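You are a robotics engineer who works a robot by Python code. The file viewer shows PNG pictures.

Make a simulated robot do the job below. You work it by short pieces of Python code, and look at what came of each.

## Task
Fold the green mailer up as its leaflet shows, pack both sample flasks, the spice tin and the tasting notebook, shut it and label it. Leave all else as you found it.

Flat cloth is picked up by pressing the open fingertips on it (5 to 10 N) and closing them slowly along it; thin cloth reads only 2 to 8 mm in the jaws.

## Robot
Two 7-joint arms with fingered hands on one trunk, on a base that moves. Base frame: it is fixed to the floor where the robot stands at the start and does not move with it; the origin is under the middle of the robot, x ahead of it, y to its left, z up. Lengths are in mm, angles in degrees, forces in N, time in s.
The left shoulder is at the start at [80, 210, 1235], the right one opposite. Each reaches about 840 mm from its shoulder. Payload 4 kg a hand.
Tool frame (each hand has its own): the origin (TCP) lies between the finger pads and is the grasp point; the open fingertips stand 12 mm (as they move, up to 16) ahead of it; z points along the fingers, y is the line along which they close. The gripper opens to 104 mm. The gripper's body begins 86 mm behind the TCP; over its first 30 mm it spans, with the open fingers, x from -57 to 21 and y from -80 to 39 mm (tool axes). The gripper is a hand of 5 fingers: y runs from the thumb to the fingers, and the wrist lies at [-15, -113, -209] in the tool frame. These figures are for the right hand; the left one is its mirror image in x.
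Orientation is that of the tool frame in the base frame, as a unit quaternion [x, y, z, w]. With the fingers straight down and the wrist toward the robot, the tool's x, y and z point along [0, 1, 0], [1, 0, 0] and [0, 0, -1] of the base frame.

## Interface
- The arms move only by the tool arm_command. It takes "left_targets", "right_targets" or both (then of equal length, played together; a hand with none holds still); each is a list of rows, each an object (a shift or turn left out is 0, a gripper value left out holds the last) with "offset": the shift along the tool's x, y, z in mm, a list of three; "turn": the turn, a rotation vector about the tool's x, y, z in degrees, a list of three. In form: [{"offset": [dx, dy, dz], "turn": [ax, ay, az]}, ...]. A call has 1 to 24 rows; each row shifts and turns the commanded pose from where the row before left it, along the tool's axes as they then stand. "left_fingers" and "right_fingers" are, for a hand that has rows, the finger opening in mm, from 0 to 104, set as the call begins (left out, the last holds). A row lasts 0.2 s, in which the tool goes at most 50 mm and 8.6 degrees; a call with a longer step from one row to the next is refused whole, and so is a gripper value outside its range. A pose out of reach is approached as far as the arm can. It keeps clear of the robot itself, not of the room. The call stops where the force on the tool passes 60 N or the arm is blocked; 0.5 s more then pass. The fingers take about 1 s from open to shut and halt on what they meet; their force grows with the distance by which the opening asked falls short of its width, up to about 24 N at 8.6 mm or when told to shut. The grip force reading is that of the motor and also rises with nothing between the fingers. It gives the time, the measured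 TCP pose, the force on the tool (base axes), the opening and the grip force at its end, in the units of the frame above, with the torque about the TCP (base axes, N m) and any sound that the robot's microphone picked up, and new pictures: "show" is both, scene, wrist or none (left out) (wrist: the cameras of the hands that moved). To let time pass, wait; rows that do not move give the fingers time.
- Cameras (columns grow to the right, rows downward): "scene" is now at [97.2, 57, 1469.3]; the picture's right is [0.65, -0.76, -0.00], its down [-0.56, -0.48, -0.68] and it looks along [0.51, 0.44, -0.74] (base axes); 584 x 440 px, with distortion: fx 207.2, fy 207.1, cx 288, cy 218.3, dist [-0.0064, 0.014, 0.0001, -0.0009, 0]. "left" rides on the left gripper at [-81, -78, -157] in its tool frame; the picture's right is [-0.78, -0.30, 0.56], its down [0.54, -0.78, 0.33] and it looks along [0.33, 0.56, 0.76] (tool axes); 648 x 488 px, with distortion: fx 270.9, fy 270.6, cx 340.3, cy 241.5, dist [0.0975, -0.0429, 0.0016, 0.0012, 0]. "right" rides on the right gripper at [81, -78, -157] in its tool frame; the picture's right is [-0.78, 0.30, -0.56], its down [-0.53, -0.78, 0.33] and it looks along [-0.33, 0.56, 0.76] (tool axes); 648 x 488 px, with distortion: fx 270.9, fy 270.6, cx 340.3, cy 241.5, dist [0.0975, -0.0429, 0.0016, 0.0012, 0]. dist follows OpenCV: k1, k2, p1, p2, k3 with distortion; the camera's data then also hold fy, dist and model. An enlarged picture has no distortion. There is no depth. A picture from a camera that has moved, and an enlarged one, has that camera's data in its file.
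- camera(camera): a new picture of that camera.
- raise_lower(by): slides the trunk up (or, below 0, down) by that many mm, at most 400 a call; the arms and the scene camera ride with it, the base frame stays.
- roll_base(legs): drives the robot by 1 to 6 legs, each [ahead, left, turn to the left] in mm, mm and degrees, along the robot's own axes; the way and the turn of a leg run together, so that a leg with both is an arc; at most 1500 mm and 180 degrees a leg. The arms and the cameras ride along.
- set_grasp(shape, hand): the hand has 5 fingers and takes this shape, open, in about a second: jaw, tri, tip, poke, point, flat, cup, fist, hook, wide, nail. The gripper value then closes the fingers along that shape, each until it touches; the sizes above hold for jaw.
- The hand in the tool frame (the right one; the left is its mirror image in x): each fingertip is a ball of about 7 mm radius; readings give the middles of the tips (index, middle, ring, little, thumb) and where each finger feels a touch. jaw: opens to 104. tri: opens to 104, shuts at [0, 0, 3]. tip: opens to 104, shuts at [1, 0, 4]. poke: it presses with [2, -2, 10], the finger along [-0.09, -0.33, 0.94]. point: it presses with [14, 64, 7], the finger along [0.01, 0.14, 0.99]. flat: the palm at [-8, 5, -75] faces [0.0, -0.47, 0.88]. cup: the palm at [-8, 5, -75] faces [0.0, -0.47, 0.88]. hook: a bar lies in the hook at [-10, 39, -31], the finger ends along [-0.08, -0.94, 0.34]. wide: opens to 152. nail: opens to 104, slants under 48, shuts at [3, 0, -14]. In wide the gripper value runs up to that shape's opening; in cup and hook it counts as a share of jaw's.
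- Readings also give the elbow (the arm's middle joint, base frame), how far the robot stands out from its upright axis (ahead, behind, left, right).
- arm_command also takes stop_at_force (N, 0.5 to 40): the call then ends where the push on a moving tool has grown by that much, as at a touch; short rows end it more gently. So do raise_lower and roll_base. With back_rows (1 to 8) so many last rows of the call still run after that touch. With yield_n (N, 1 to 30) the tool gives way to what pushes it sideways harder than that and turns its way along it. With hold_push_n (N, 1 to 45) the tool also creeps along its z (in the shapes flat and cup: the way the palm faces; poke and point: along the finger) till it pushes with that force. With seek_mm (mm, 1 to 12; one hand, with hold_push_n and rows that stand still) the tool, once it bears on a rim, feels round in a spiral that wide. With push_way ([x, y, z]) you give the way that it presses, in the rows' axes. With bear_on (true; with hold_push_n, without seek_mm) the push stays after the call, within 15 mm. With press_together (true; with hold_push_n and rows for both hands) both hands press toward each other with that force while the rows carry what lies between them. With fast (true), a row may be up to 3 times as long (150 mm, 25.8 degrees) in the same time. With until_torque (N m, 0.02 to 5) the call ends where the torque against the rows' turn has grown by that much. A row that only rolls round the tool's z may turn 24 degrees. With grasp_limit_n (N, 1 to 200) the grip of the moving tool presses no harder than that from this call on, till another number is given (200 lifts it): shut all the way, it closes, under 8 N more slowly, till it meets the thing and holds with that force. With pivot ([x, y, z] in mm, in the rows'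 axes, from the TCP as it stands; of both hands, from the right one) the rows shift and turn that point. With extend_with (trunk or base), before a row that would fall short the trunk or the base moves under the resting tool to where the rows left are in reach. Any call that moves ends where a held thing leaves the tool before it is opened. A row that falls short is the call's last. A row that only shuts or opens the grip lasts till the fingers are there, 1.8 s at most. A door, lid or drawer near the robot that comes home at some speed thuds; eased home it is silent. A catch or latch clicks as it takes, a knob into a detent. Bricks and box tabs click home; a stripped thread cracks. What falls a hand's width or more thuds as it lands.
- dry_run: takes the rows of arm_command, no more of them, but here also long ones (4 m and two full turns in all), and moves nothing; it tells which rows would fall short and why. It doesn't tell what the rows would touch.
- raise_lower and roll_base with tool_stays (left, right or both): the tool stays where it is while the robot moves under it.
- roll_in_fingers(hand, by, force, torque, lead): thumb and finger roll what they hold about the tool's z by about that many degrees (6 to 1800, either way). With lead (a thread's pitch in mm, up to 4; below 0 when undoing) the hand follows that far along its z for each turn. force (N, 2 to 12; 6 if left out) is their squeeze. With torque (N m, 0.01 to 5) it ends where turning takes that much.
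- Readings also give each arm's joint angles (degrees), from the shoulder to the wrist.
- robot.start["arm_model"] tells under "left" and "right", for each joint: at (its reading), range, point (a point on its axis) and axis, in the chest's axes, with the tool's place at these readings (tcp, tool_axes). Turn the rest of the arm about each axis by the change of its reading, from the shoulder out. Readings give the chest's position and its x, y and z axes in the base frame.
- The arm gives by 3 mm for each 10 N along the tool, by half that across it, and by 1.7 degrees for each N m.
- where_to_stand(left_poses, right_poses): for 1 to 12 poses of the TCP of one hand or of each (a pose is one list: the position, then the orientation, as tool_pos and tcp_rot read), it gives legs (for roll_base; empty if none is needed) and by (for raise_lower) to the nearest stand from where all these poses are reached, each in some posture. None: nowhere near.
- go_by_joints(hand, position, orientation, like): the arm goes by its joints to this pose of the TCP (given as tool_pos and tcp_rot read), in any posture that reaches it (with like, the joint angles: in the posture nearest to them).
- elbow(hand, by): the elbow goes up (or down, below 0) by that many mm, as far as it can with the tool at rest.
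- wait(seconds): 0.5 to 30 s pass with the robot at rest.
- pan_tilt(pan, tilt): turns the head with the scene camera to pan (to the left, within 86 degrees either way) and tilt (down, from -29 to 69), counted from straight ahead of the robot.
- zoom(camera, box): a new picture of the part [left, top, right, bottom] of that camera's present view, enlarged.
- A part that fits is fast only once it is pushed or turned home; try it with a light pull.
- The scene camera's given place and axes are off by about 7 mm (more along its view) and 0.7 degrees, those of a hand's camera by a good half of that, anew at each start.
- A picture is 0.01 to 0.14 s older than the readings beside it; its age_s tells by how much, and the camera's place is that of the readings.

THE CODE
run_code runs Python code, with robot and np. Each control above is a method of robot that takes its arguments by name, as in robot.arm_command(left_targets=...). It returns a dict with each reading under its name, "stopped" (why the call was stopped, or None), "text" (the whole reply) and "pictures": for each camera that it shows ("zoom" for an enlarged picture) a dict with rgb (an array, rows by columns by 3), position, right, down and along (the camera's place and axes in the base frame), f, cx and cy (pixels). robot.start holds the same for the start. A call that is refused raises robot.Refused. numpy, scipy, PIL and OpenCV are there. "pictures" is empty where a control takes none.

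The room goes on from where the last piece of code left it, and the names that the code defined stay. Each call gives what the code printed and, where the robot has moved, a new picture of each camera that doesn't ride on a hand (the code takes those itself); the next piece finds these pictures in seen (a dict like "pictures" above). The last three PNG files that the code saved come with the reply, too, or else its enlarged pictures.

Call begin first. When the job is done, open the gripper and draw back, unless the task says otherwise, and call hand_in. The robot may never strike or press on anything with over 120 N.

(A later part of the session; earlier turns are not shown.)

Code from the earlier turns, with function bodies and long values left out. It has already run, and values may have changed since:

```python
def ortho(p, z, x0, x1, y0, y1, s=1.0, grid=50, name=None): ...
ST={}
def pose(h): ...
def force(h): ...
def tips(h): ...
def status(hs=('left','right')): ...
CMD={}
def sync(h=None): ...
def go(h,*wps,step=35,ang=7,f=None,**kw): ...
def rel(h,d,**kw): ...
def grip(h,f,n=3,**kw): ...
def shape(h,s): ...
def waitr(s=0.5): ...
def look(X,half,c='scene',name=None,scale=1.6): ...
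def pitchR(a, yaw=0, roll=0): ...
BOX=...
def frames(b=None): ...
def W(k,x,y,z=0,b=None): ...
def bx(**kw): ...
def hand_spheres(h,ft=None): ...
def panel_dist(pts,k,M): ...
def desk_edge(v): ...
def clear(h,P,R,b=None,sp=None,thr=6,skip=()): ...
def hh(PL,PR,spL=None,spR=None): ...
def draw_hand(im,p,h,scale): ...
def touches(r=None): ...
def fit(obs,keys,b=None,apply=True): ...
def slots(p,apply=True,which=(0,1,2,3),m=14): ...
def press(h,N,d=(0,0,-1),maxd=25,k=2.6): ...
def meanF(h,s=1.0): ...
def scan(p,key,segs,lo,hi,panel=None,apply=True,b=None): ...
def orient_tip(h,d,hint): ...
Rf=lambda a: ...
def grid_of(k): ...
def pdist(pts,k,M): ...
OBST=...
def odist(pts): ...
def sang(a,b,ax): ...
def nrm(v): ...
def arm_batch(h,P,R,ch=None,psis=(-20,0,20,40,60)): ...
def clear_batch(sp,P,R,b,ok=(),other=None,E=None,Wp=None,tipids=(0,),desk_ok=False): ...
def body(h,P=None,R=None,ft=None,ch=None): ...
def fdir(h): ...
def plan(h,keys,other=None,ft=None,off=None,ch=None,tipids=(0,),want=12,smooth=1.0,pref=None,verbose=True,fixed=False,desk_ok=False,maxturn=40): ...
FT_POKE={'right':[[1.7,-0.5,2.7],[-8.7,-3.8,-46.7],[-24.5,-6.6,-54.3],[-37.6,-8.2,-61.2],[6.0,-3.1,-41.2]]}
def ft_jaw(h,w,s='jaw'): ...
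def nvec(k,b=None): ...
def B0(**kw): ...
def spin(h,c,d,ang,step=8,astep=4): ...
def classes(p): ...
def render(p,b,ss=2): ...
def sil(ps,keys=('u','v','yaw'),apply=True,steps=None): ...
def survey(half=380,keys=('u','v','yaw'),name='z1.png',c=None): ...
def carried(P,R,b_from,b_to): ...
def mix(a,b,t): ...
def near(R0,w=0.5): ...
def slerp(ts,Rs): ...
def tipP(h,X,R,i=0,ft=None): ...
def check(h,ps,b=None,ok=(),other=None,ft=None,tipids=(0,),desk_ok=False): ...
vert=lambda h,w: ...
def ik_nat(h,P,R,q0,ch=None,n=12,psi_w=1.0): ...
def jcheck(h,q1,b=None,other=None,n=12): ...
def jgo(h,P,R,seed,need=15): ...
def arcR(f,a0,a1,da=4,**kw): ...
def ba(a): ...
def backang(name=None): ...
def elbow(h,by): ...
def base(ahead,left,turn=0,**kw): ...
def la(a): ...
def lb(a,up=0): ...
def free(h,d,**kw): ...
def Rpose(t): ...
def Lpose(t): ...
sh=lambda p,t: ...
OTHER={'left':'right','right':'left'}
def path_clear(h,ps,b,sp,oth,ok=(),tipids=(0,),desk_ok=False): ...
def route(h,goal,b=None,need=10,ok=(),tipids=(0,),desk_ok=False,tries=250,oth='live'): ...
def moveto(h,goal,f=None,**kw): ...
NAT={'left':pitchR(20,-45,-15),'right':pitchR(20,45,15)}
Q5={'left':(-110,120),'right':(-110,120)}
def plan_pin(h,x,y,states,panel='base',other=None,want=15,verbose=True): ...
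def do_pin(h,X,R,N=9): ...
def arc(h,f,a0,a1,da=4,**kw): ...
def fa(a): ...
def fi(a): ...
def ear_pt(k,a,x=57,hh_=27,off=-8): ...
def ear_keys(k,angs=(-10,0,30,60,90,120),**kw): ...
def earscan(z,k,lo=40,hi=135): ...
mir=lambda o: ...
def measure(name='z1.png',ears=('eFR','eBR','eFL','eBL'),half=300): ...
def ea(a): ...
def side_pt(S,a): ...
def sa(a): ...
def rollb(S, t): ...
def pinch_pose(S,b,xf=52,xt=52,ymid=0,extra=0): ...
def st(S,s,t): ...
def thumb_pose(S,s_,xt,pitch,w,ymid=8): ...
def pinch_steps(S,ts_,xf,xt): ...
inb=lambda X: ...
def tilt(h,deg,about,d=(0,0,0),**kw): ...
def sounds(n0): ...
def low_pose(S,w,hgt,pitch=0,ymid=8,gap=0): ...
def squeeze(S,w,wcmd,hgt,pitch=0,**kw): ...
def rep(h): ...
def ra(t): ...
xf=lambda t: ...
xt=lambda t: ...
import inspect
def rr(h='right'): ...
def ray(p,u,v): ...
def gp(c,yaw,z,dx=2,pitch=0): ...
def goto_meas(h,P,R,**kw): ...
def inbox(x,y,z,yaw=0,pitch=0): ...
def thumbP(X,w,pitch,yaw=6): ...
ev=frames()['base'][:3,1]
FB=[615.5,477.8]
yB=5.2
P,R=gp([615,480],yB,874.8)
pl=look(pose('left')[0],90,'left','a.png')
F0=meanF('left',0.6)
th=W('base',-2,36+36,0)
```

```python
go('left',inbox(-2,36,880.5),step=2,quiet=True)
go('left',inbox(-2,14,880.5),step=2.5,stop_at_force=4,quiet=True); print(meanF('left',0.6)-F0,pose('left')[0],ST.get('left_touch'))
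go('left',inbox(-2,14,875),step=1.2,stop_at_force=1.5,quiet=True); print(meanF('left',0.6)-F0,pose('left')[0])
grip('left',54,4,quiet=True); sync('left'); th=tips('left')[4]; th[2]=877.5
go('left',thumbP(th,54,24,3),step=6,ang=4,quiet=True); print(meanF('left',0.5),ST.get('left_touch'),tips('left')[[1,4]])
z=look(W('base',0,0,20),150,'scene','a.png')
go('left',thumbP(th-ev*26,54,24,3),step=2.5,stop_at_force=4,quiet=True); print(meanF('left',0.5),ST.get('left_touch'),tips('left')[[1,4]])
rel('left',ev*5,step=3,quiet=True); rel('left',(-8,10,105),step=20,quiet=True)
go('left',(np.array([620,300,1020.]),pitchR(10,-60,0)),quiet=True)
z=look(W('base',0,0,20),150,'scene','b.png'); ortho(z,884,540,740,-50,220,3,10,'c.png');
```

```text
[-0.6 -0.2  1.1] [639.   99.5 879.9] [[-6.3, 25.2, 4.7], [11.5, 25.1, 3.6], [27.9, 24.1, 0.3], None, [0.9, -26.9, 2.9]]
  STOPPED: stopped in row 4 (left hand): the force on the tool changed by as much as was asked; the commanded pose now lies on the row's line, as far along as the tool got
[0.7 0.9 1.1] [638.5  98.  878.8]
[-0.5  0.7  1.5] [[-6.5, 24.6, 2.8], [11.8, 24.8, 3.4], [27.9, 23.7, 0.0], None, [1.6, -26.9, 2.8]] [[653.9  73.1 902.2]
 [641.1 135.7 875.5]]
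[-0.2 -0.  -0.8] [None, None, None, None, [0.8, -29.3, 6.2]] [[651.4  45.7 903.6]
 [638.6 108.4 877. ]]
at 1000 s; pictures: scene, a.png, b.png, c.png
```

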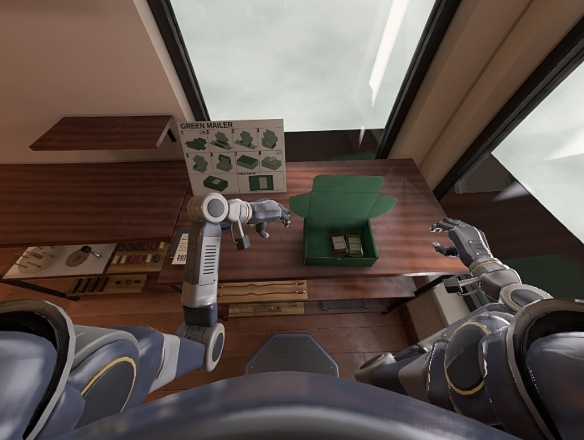

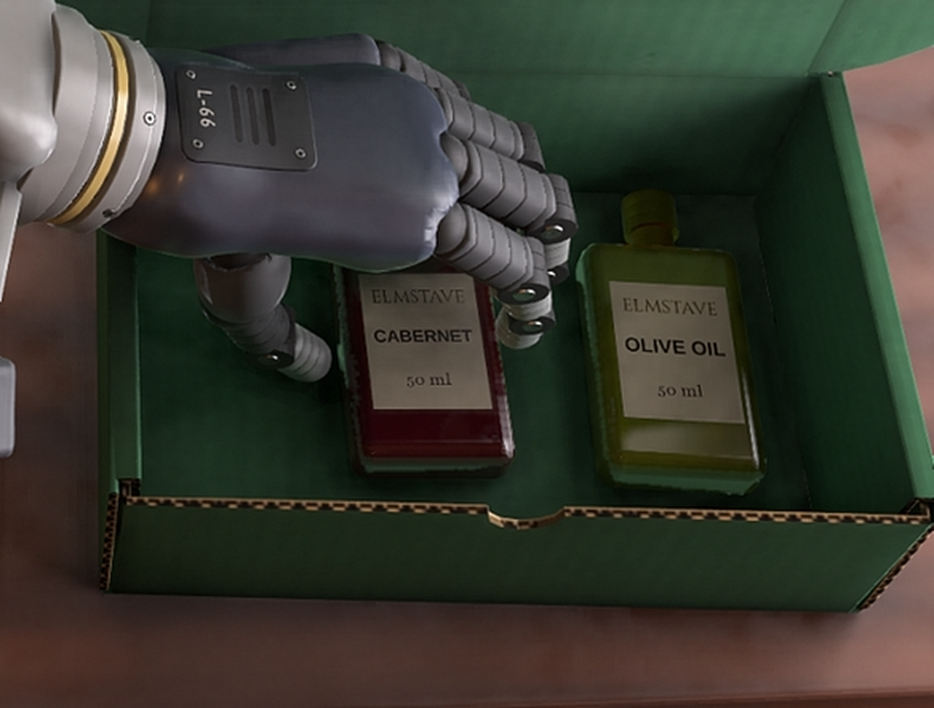

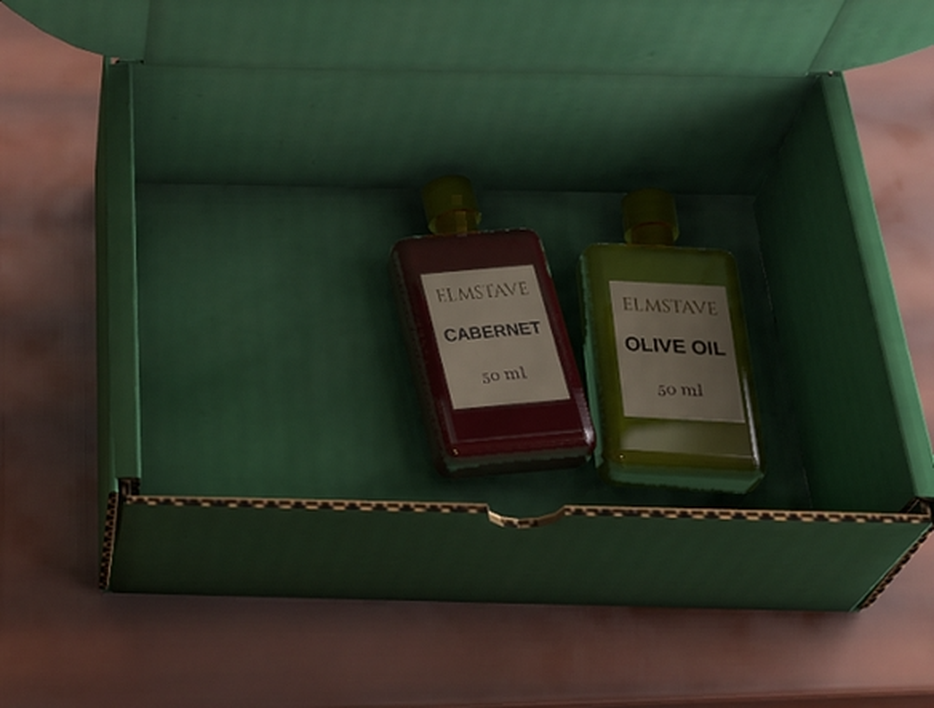

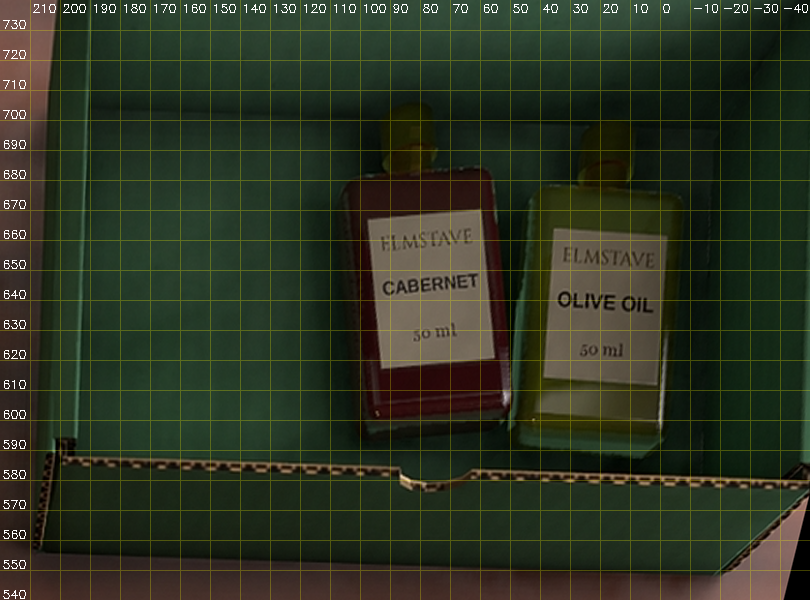

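```python
shape('left','tri')
TC=np.array([742,516.5]); Rt=pitchR(0,-10,0)
def tp(c,z): return (np.array([c[0],c[1],z])-Rt[:,0]*2.5,Rt)
go('left',(np.array([700,450,1010.]),pitchR(5,-25,0)),tp(TC,990),tp(TC,915),f=70,quiet=True); waitr(0.5); status(['left']); print(ST['left_fingertips'])
pl=look([742,516,885],80,'left','a.png'); ortho(pl,881,680,800,460,580,5,10,'b.png');
```

```text
L p [739.7 515.1 913.1] z [-0.0, -0.01, -1.0] y [0.98, -0.17, -0.0] F [-0.1  0.7  0.7] w 70.3 g 0.0 tri q [5, 22, 11, 80, 12, -68, -27] elb [ 348.  468. 1045.]
[[-7.5, 41.8, 4.4], [9.3, 41.8, 4.9], [25.1, -7.3, -55.2], [36.8, -8.2, -61.9], [0.1, -43.6, 2.1]]
at 1005 s; pictures: scene, a.png, b.png
```

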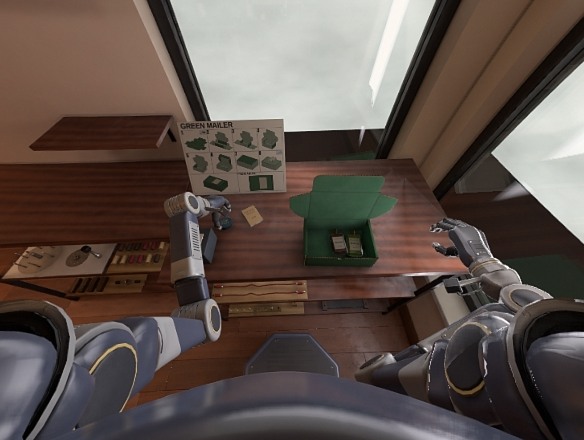

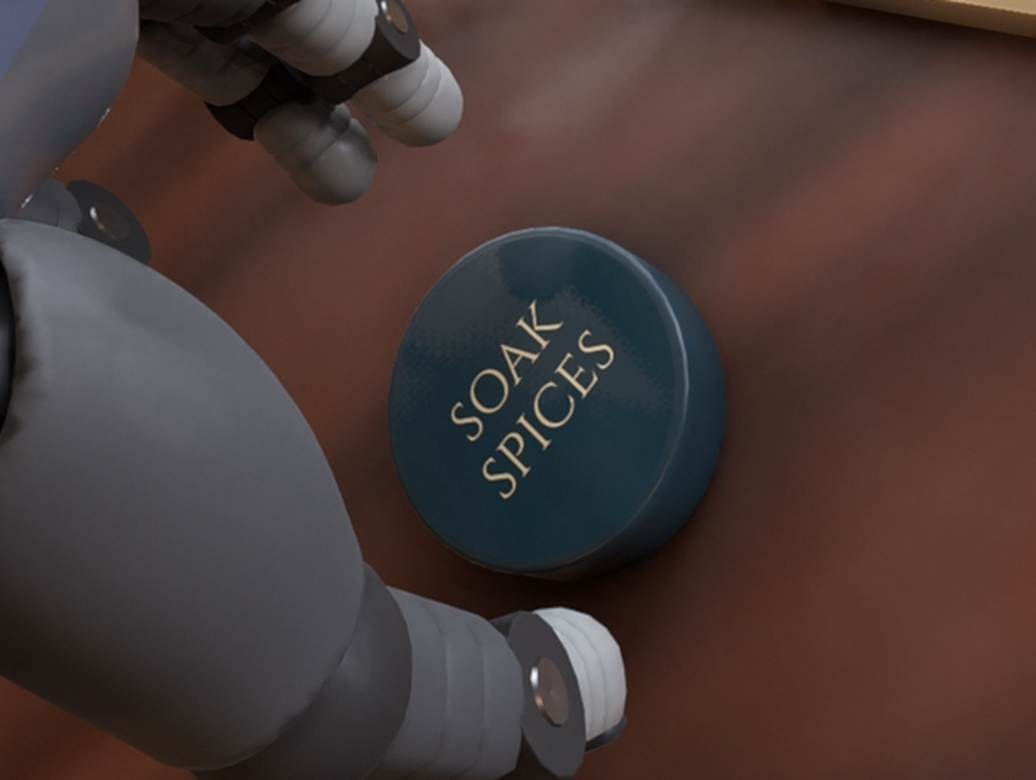

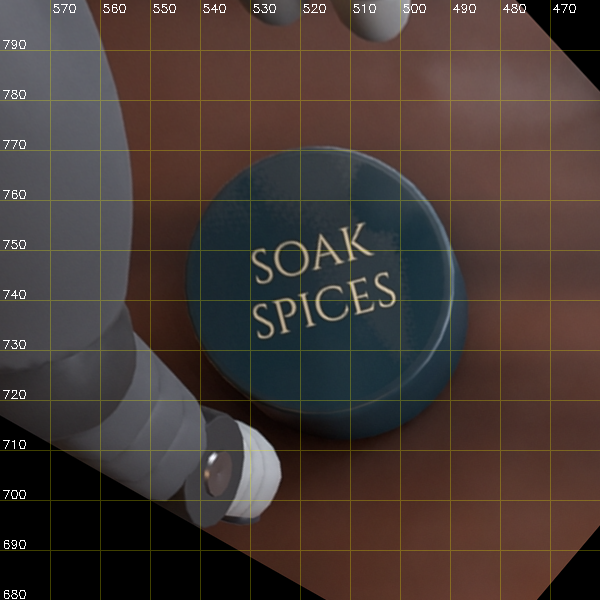

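```python
TC=np.array([743.8,516.]); 
def tp(c,z): return (np.array([c[0],c[1],z])-Rt[:,0]*0.8,Rt)
goto_meas('left',*tp(TC,892),step=6); waitr(0.5); print(pose('left')[0])
goto_meas('left',*tp(TC,875),step=3,stop_at_force=3); F0=meanF('left',0.5); print(F0,pose('left')[0],ST.get('left_touch'))
grip('left',35,6,grasp_limit_n=10,quiet=True); print(ST['left_width'],ST['left_grasp_force'],force('left'))
rel('left',(0,0,20),step=4,quiet=True); print(meanF('left',1.0)-F0,ST['left_width'],ST.get('left_touch'))
rel('left',(0,-20,80),step=15,quiet=True); status(['left'])
pl=look(pose('left')[0],80,'left','a.png')
sp=hand_spheres('left'); 
for yw in (0,-15,-30):
  for y in (52,58):
    print(yw,y,clear('left',*inbox(0,y,879,90+yw),sp=sp,thr=14,skip=('base',)))
```

```text
[744.1 514.9 893.2]
[ 0.1 -0.4  0. ] [743.9 514.5 874.4] [None, None, None, None, [0.8, -29.3, 6.2]]
46.4 10.3 [1.2 0.4 0.3]
[-0.6 -0.1 -0.6] 46.4 [[-6.8, 22.1, 4.1], [8.7, 24.2, 3.9], None, None, [1.1, -29.3, 3.2]]
L p [742.2 494.3 976.3] z [-0.0, -0.0, -1.0] y [0.98, -0.17, -0.0] F [ 0.1  0.1 -0.7] w 46.4 g 9.6 tri q [3, 26, 9, 87, 9, -78, -21] elb [ 368.  468. 1051.]
0 52 {('b1L', 13): 8.8, ('b1L', 20): 12.1, ('b2L', 13): 8.8, ('b2L', 20): 12.1, ('desk', 10): 13.4, ('desk', 0): 8.8, ('desk', 11): 12.7, ('desk', 1): 8.7, ('desk', 4): 9.7}
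0 58 {('eBL', 13): 12.1, ('sL', 13): 9.5, ('sL', 20): 12.5, ('b1L', 13): 3.2, ('b1L', 3): 11.6, ('b1L', 20): 8.6, ('b2L', 13): 3.2, ('b2L', 3): 11.6, ('b2L', 20): 8.6, ('desk', 10): 13.4, ('desk', 0): 8.8, ('desk', 11): 12.7, ('desk', 1): 8.7, ('desk', 4): 9.7}
-15 52 {('desk', 10): 13.4, ('desk', 0): 8.8, ('desk', 11): 12.7, ('desk', 1): 8.7, ('desk', 4): 9.7}
-15 58 {('b1L', 13): 8.2, ('b1L', 3): 11.6, ('b1L', 20): 13.1, ('b2L', 13): 8.2, ('b2L', 3): 11.6, ('b2L', 20): 13.1, ('desk', 10): 13.4, ('desk', 0): 8.8, ('desk', 11): 12.7, ('desk', 1): 8.7, ('desk', 4): 9.7}
-30 52 {('desk', 10): 13.4, ('desk', 0): 8.8, ('desk', 11): 12.7, ('desk', 1): 8.7, ('desk', 4): 9.7}
-30 58 {('b1L', 13): 10.5, ('b1L', 3): 13.6, ('b2L', 13): 10.5, ('b2L', 3): 13.6, ('desk', 10): 13.4, ('desk', 0): 8.8, ('desk', 11): 12.7, ('desk', 1): 8.7, ('desk', 4): 9.7}
at 1015 s; pictures: scene, a.png
```

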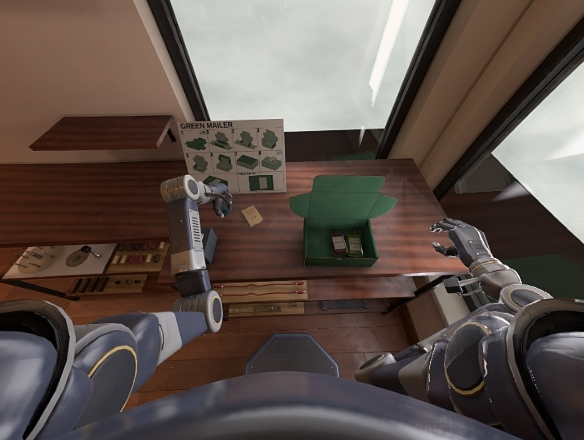

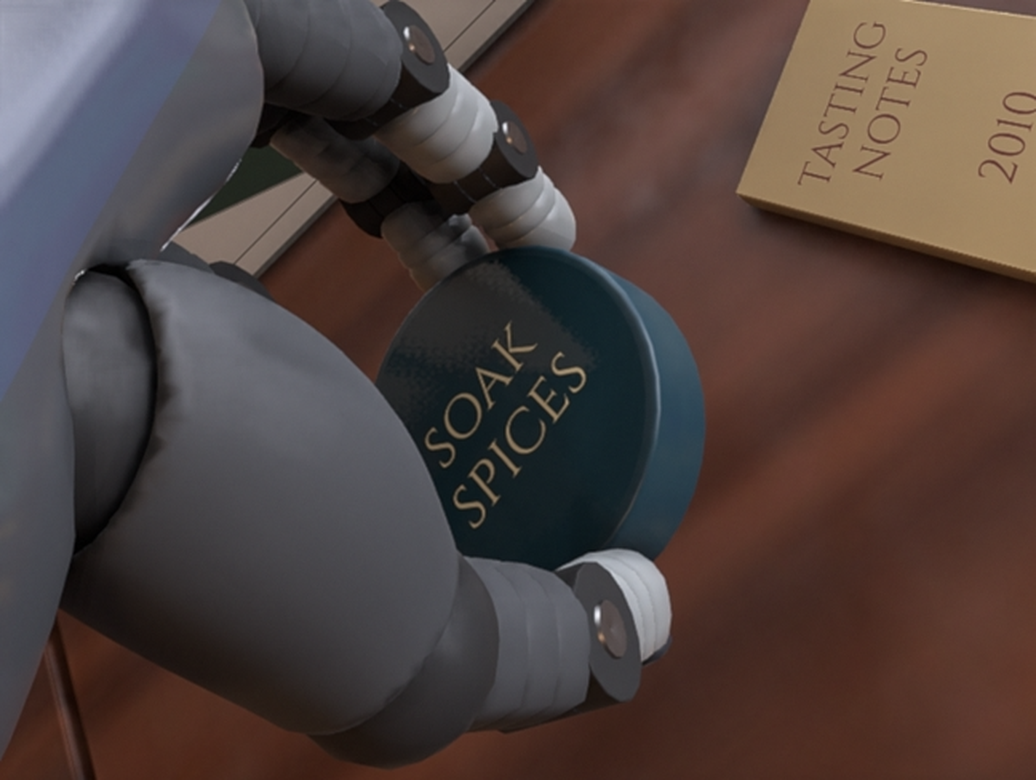

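```python
def upd(r):
    for h in('left','right'): ST.pop(h+'_touch',None)
    for k,v in r.items():
        if k not in('pictures','text'): ST[k]=v
    return r
go('left',(np.array([625,380,985.]),pitchR(0,-20,0)),inbox(-25,150,978,70),inbox(-15,53,975,70),inbox(-2,53,965,70),step=30,quiet=True)
go('left',inbox(-2,53,892,70),step=12,quiet=True); F0=meanF('left',0.6); print(pose('left')[0],CMD['left'][0],F0)
go('left',inbox(-2,53,873,70),step=1.5,stop_at_force=1.5,quiet=True); print(meanF('left',0.6)-F0,pose('left')[0],ST.get('left_touch'))
z=look(W('base',0,0,20),150,'scene','a.png')
```

```text
[638.8 137.  890.7] [639.1 138.2 892. ] [-0.2  0.2  0.2]
  STOPPED: stopped in row 11 (left hand): the force on the tool changed by as much as was asked; the commanded pose now lies on the row's line, as far along as the tool got
[ 0.3 -0.5 -0.2] [639.2 137.4 877.2] [[-7.1, 22.4, 3.6], [9.8, 24.8, 4.2], None, None, [2.3, -29.5, 3.2]]
at 1025 s; pictures: scene, a.png
```

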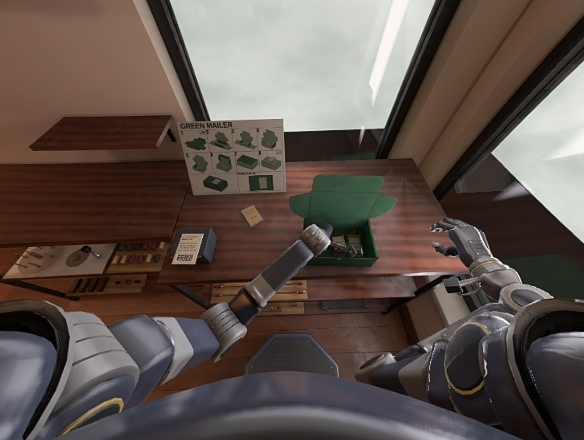

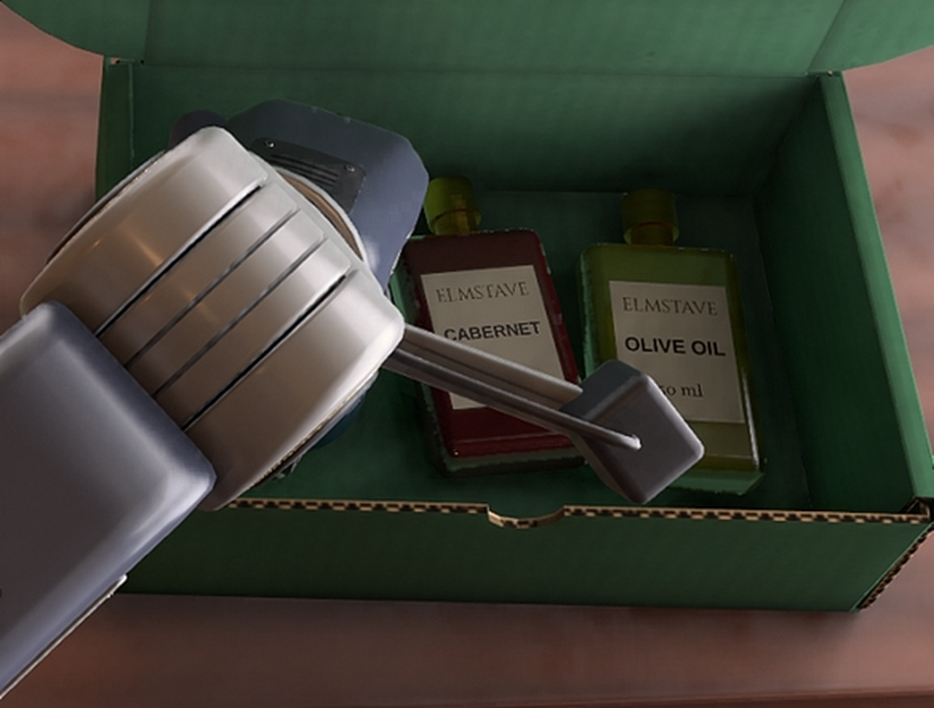

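```python
grip('left',60,4,quiet=True); sync('left'); print(ST.get('left_touch'))
rel('left',(-4,0,100),step=15,quiet=True)
go('left',(np.array([610,330,1000.]),pitchR(0,-35,0)),quiet=True); shape('left','jaw')
NC=np.array([782,414.]); yN=32.6
go('left',(np.array([700,410,995.]),pitchR(0,-50,0)),gp(NC,yN,975,5),gp(NC,yN,905,5),f=72,quiet=True); waitr(0.5); status(['left'])
z=look(W('base',0,0,20),150,'scene','c.png')
pl=look([782,414,872],80,'left','a.png'); ortho(pl,872,710,850,345,485,5,10,'b.png');
```

```text
None
L p [779.2 411.4 906.6] z [-0.0, 0.0, -1.0] y [0.54, -0.84, -0.0] F [-1.   1.3  0. ] w 72.9 g 0.0 jaw q [4, 40, 4, 52, 31, -77, -68] elb [ 430.  477. 1082.]
at 1034 s; pictures: scene, c.png, a.png, b.png
```

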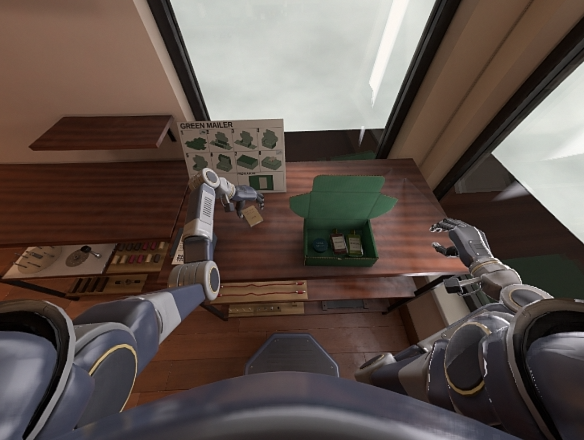

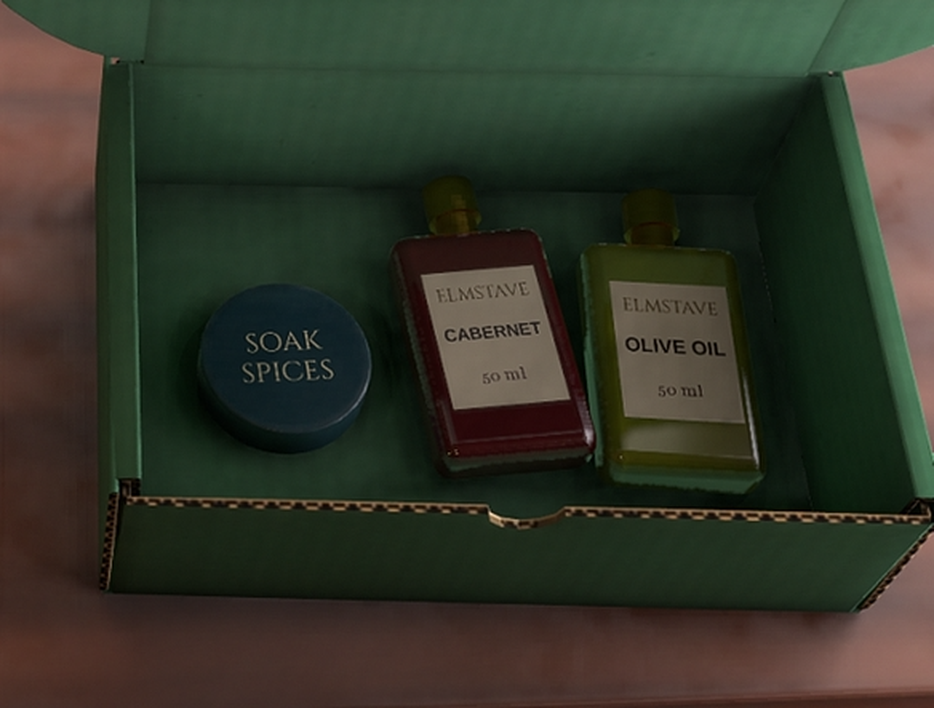

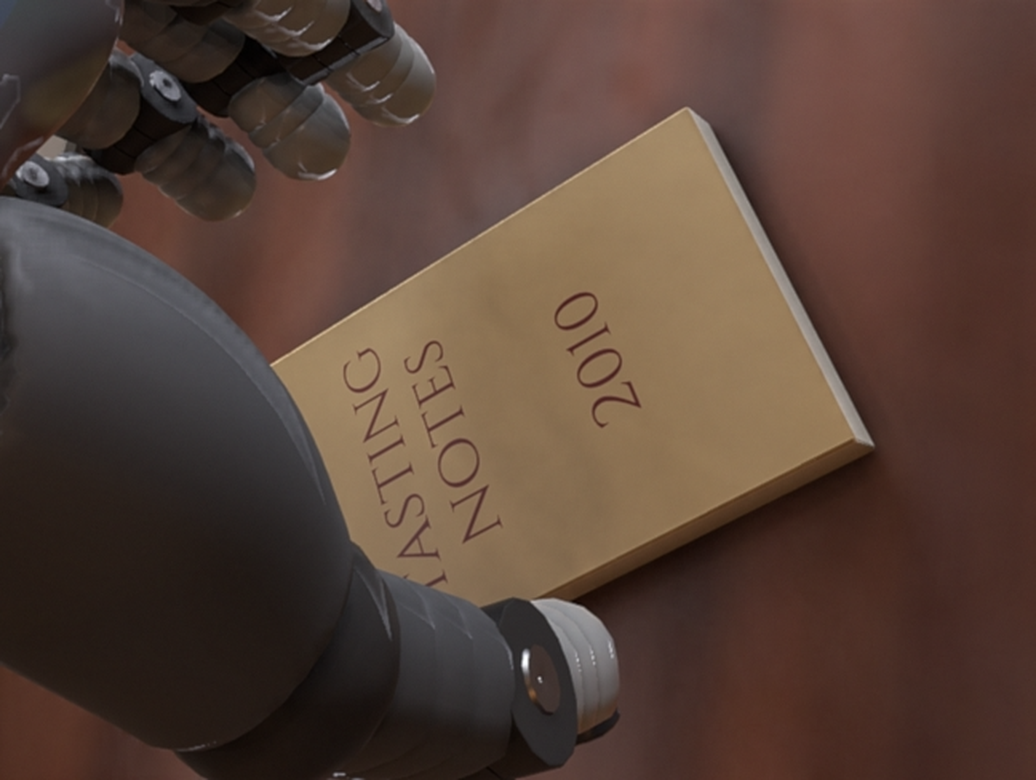

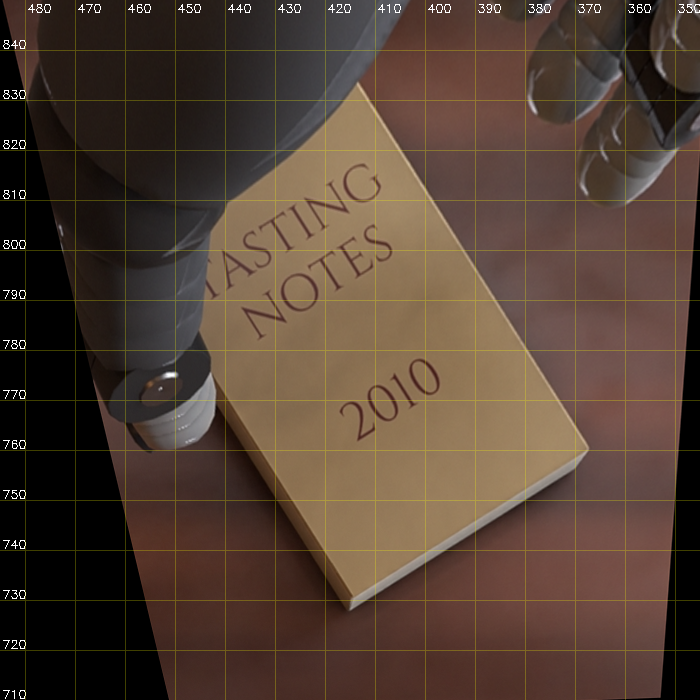

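```python
NC=np.array([783.6,414.2]); yN=32.3
goto_meas('left',*gp(NC,yN,885,3),step=6); F0=meanF('left',0.5); print(pose('left')[0])
goto_meas('left',*gp(NC,yN,864,3),step=1.2,stop_at_force=2); print(meanF('left',0.5)-F0,pose('left')[0],ST.get('left_touch'),tips('left')[:,2])
grip('left',35,7,grasp_limit_n=8,quiet=True); print(ST['left_width'],ST['left_grasp_force'],force('left'),ST.get('left_touch'))
rel('left',(0,0,12),step=2,quiet=True); print(meanF('left',1.0)-F0,ST['left_width'],ST.get('left_touch'))
pl=look(pose('left')[0],80,'left','a.png')
```

```text
[780.4 412.9 884.2]
  STOPPED: stopped in row 12 (left hand): the force on the tool changed by as much as was asked; the commanded pose now lies on the row's line, as far along as the tool got
[ 0.9  0.3 -0.7] [780.5 413.6 872.6] None [868.  869.1 872.1 885.4 869.6]
51.8 7.7 [0.2 0.3 0.6] [[-6.5, 28.1, 3.4], [10.2, 28.0, 5.4], [27.9, 28.0, 3.8], None, [-0.1, -29.7, 4.6]]
[-0.8  0.3  0.7] 51.7 [[-6.0, 28.3, 4.2], [11.4, 27.5, 4.6], [26.5, 28.2, 5.9], None, [0.4, -30.4, 4.6]]
at 1044 s; pictures: scene, a.png
```

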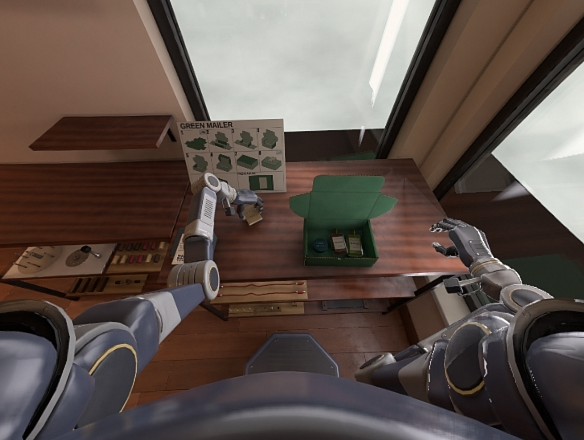

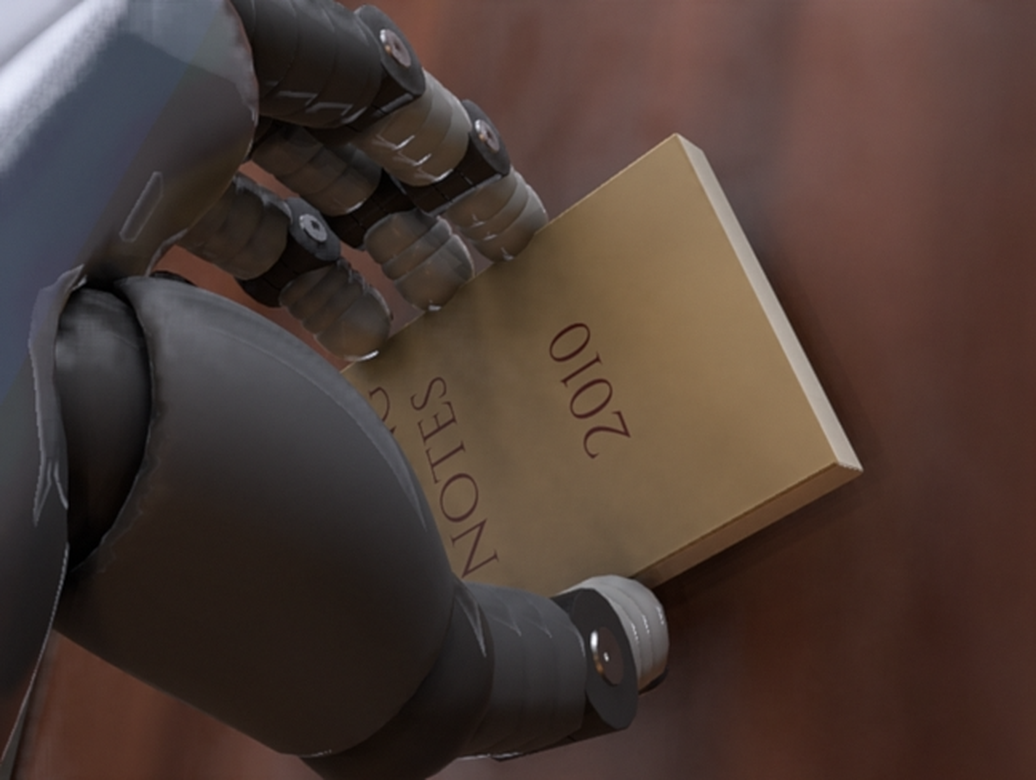

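```python
rel('left',(0,0,-12),step=2,quiet=True); grip('left',66,4,quiet=True); sync('left'); F0=meanF('left',0.8)
for i in range(5):
    rel('left',(0,0,-1.2),step=1.2,quiet=True); F=meanF('left',0.6)-F0; print(F,pose('left')[0],ST.get('left_touch'))
    if F[2]>1.2: break
grip('left',35,7,grasp_limit_n=8,quiet=True); print(ST['left_width'],ST['left_grasp_force'],force('left'),ST.get('left_touch'))
rel('left',(0,0,12),step=2,quiet=True); print(meanF('left',1.0)-F0,ST['left_width'],ST.get('left_touch'))
pl=look(pose('left')[0],80,'left','a.png')
```

```text
[-0.6 -0.2  0.8] [781.1 414.3 871.5] [None, [9.2, 39.1, 11.8], None, None, None]
[0.  2.3 2.9] [779.1 414.9 871.9] [None, [8.8, 40.2, 11.9], None, None, None]
52.4 8.1 [-0.5  0.7  5. ] [[-8.4, 30.6, 7.5], [8.7, 30.3, 9.2], [28.2, 27.0, 3.3], None, [0.4, -31.2, 2.8]]
[ 0.   1.3 -2.8] 52.3 [[-5.5, 28.1, 3.8], [11.0, 27.3, 3.5], [28.0, 28.2, 4.5], None, [-0.1, -29.8, 2.8]]
at 1055 s; pictures: scene, a.png
```

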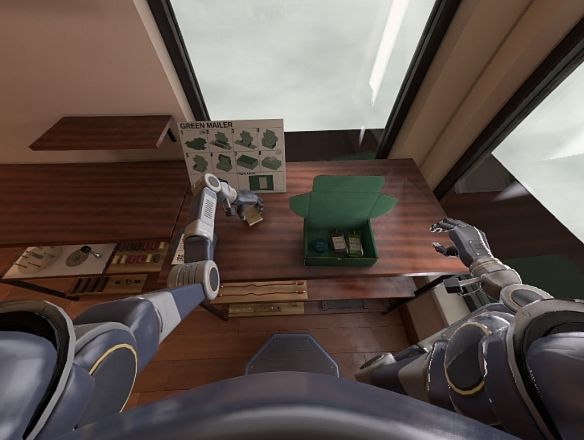

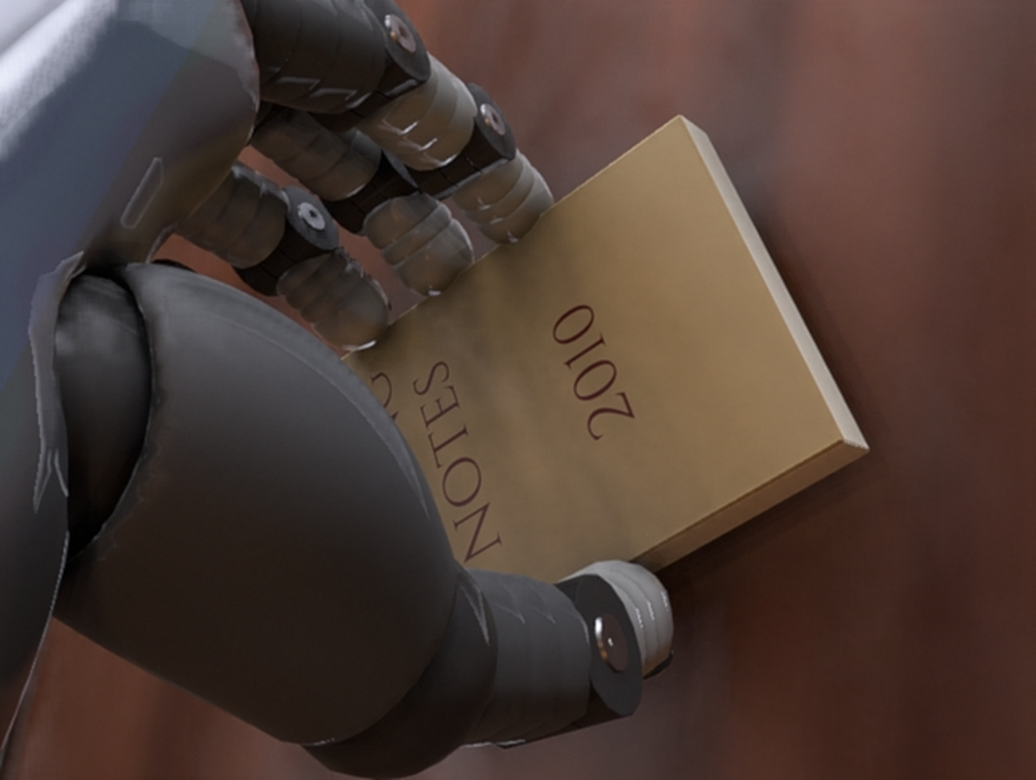

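```python
rel('left',(0,0,12),step=3,quiet=True)
r=go('left',(np.array([620,300,900.]),pitchR(0,-85,0)),step=18,ang=4,quiet=True); print(ST['left_width'],ST.get('left_touch'))
if not r['stopped']:
    r=go('left',(np.array([618,300,965.]),pitchR(0,-88,0)),inbox(-18,150,968,3),inbox(-15,-34,968,3),inbox(-2,-34,960,3),step=18,ang=4,quiet=True); print(ST['left_width'],ST.get('left_touch'))
if not r['stopped']:
    go('left',inbox(-2,-34,906,3),step=10,quiet=True); F0=meanF('left',0.8); print(pose('left')[0],F0)
z=look(W('base',0,0,20),150,'scene','a.png')
```

```text
52.1 [[-6.7, 28.4, 3.7], [9.6, 28.3, 4.7], [26.0, 28.1, 6.4], None, [1.8, -30.1, 3.6]]
52.2 [[-6.0, 29.4, 3.8], [9.3, 27.7, 5.8], [30.9, 28.0, 7.7], None, [0.1, -30.6, 3.2]]
[634.5  51.9 905. ] [-0.2 -0.7  0.6]
at 1065 s; pictures: scene, a.png
```

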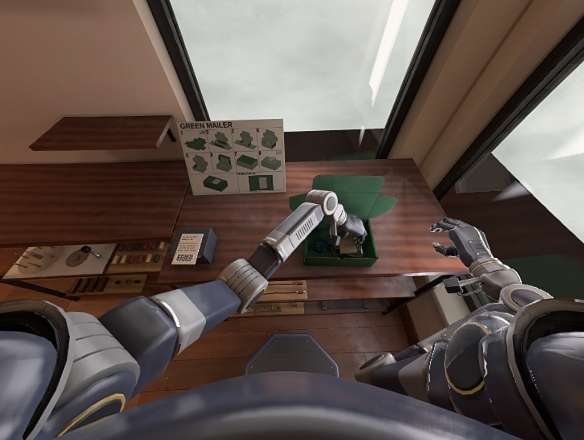

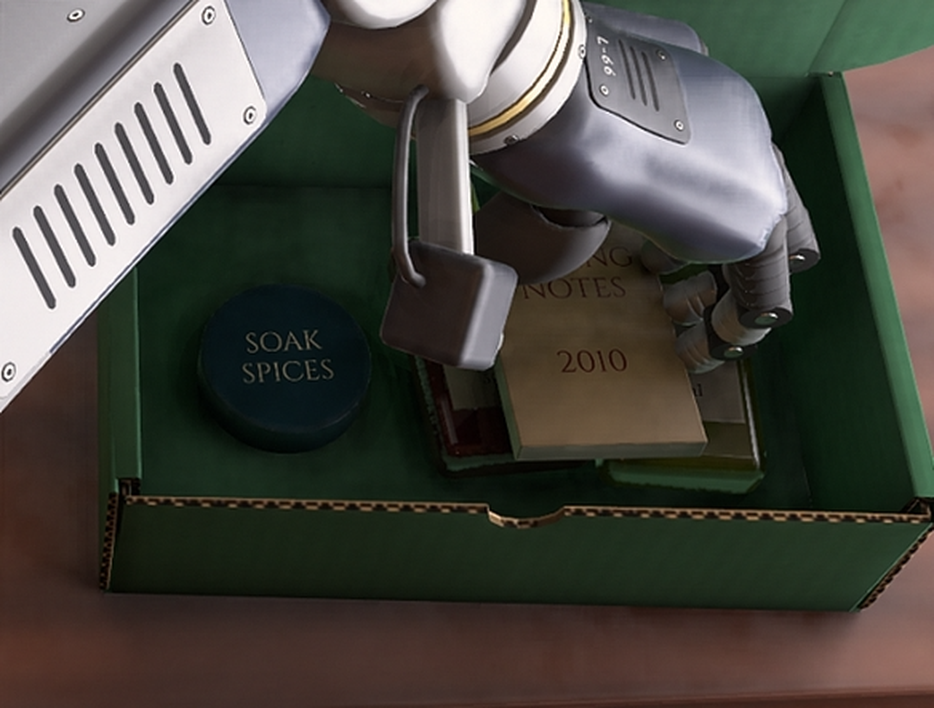

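```python
go('left',inbox(1,-35,900,3),step=3,quiet=True)
for zz in (898,897,896,895,894):
    go('left',inbox(1,-35,zz,3),step=1.5,quiet=True); F=meanF('left',0.6)-F0; print(F,pose('left')[0])
    if F[2]>0.9: break
rel('left',(0,0,1.0),quiet=True)
grip('left',56,3,quiet=True); rel('left',(0,0,3),f=62,step=1,quiet=True); print(ST.get('left_touch'))
rel('left',(-8,4,85),step=15,quiet=True)
go('left',(np.array([590,290,1020.]),pitchR(20,-50,0)),quiet=True)
for k in ('flasks','tin','book'): OBST.pop(k,None)
z=look(W('base',0,0,20),150,'scene','a.png'); ortho(z,890,540,740,-50,220,3,10,'b.png');
```

```text
[0.5 0.2 3.7] [636.7  51.1 898. ]
None
at 1075 s; pictures: scene, a.png, b.png
```

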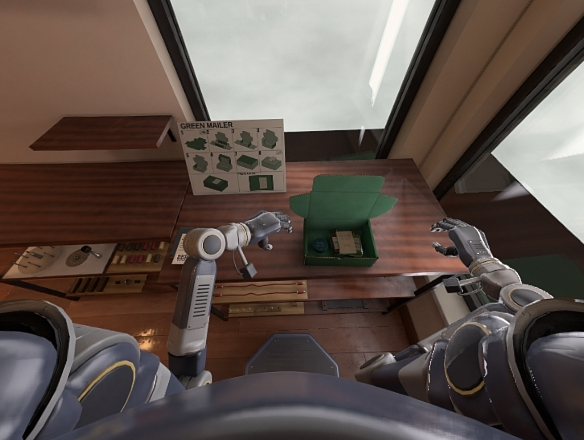

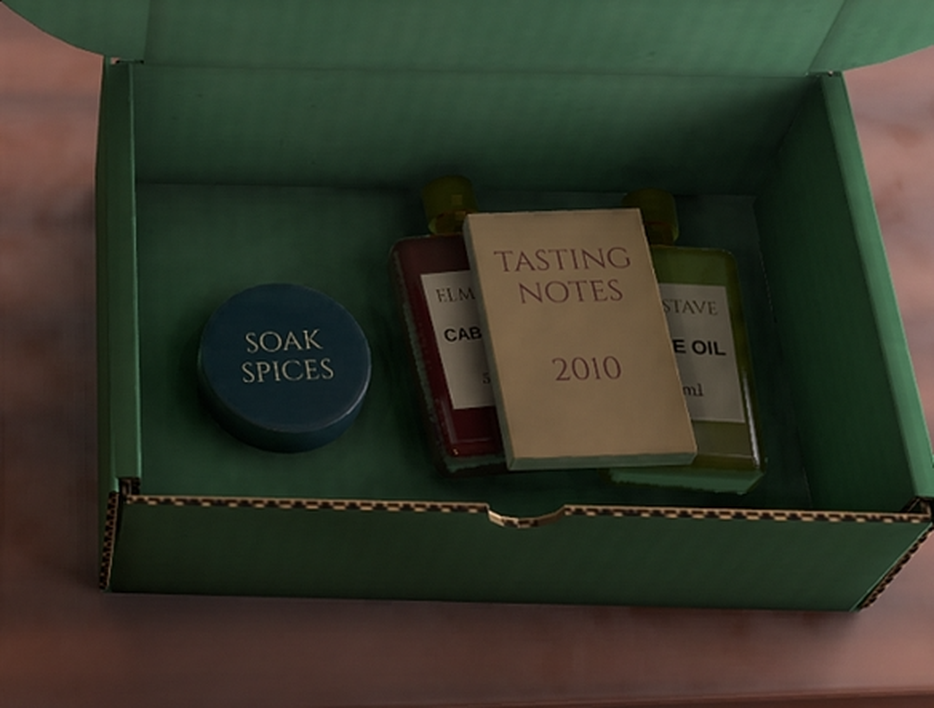

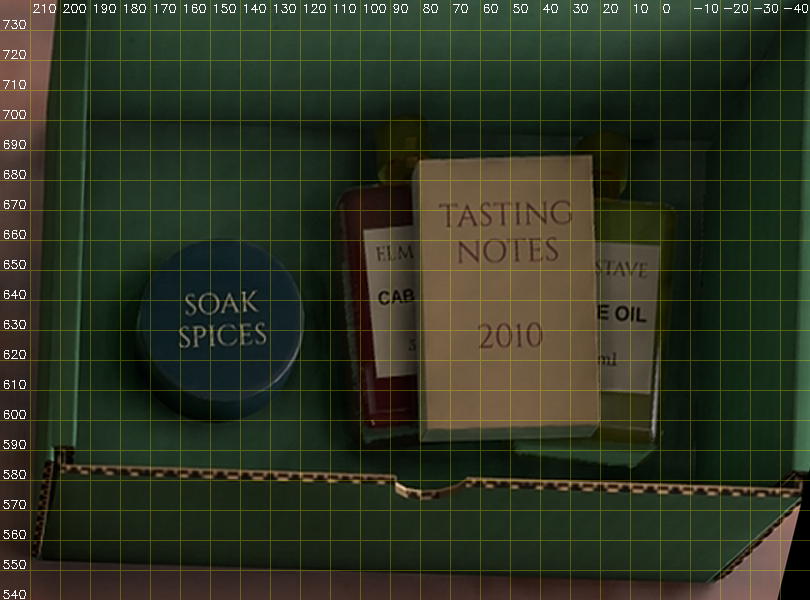

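```python
go('left',(np.array([570,330,1050.]),pitchR(35,-20,0)),quiet=True)
base(-20,-135,0,tool_stays='both')
shape('left','poke'); shape('right','poke'); grip('left',0,2,quiet=True); grip('right',0,2,quiet=True); status()
z=survey(260,keys=('u','v','yaw','back','lid'),c=[660,85,1010],name='a.png')
b0=dict(BOX)
def B0(**kw):
    b=dict(b0); b.update(kw); return b
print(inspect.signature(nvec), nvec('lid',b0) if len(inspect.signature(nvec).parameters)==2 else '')
TS=[B0(tuck=t) for t in (0,30,60,85,100,112)]
res={}
for hs,sg in (('right',-1),('left',1)):
    hp=OTHER[hs]
    for xl,yl in ((115,80),(105,40)):
        print('=====',hs,xl,yl)
        X=W('lid',xl,sg*yl,9,b0); Rs=plan(hs,[(X,TS,('lid',),(1,0,0))],ft=FT_POKE[hs],fixed=True,want=12,pref=near(NAT[hs],0.1),q5=Q5[hs])
        if Rs is None: continue
        oth=body(hs,*tipP(hs,X,Rs[0],0,FT_POKE[hs]),ft=FT_POKE[hs])
        keys=[(W('tuck',54,sg*(yl-25),-9,B0(tuck=t)),B0(tuck=t),('tuck',),frames(B0(tuck=t))['tuck'][:3,2]) for t in (0,30,60,85,110)]
        Rp=plan(hp,keys,other=oth,ft=FT_POKE[hp],want=10,pref=near(NAT[hp],0.05),q5=Q5[hp])
        res[hs,xl,yl]=(X,Rs[0],Rp)
```

```text
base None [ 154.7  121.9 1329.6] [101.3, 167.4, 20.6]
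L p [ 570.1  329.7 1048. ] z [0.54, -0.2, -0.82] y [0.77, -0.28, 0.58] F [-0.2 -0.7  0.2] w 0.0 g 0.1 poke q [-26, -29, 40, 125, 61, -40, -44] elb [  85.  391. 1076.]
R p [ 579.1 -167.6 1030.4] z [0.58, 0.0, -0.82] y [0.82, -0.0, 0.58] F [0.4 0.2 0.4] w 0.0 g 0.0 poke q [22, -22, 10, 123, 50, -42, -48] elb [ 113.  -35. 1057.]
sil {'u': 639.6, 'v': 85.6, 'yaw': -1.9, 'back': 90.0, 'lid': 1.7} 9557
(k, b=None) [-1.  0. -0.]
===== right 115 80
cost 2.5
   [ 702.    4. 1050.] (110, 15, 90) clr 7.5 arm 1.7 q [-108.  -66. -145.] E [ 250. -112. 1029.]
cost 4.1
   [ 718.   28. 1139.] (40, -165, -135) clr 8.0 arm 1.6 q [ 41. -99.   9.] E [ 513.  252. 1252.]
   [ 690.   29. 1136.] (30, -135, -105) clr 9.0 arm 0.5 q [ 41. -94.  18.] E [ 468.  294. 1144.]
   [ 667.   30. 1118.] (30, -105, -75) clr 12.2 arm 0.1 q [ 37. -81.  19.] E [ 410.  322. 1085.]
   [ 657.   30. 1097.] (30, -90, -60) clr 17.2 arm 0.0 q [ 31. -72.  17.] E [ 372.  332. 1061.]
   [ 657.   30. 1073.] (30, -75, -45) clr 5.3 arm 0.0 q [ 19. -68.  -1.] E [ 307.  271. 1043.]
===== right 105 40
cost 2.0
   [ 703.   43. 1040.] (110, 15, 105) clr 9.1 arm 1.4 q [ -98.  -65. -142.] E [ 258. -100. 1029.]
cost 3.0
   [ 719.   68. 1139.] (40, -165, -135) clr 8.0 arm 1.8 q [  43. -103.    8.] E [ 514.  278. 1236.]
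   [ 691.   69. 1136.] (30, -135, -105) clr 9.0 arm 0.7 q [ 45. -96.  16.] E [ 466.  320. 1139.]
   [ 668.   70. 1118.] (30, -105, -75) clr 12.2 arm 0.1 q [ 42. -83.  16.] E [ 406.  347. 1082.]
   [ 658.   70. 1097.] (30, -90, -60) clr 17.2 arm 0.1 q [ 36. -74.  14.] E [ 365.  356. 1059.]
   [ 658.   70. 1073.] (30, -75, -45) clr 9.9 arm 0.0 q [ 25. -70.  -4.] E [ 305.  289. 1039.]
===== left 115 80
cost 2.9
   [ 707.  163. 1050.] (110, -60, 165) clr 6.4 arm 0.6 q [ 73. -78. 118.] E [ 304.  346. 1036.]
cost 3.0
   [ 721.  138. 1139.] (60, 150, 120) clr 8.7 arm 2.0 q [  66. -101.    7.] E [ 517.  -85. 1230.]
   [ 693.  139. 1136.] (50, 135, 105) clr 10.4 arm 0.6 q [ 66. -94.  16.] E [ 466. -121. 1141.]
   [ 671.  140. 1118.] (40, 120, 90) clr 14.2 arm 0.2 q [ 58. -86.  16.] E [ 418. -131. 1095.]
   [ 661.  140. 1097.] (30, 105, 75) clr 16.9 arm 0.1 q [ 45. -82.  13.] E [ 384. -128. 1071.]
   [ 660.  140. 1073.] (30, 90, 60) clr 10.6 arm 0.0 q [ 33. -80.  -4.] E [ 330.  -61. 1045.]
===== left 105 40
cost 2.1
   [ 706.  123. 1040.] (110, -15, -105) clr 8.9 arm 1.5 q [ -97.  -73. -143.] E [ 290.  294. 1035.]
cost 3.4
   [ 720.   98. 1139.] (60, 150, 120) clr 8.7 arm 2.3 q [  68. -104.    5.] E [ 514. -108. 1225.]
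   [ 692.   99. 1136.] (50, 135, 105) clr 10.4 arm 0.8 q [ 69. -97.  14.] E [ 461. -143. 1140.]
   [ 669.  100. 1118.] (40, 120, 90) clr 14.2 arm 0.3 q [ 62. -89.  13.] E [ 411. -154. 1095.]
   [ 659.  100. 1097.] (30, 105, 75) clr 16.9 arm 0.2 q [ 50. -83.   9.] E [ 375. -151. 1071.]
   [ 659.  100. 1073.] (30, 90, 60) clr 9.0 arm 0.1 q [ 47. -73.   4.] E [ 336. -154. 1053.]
at 1085 s; pictures: scene, a.png
```

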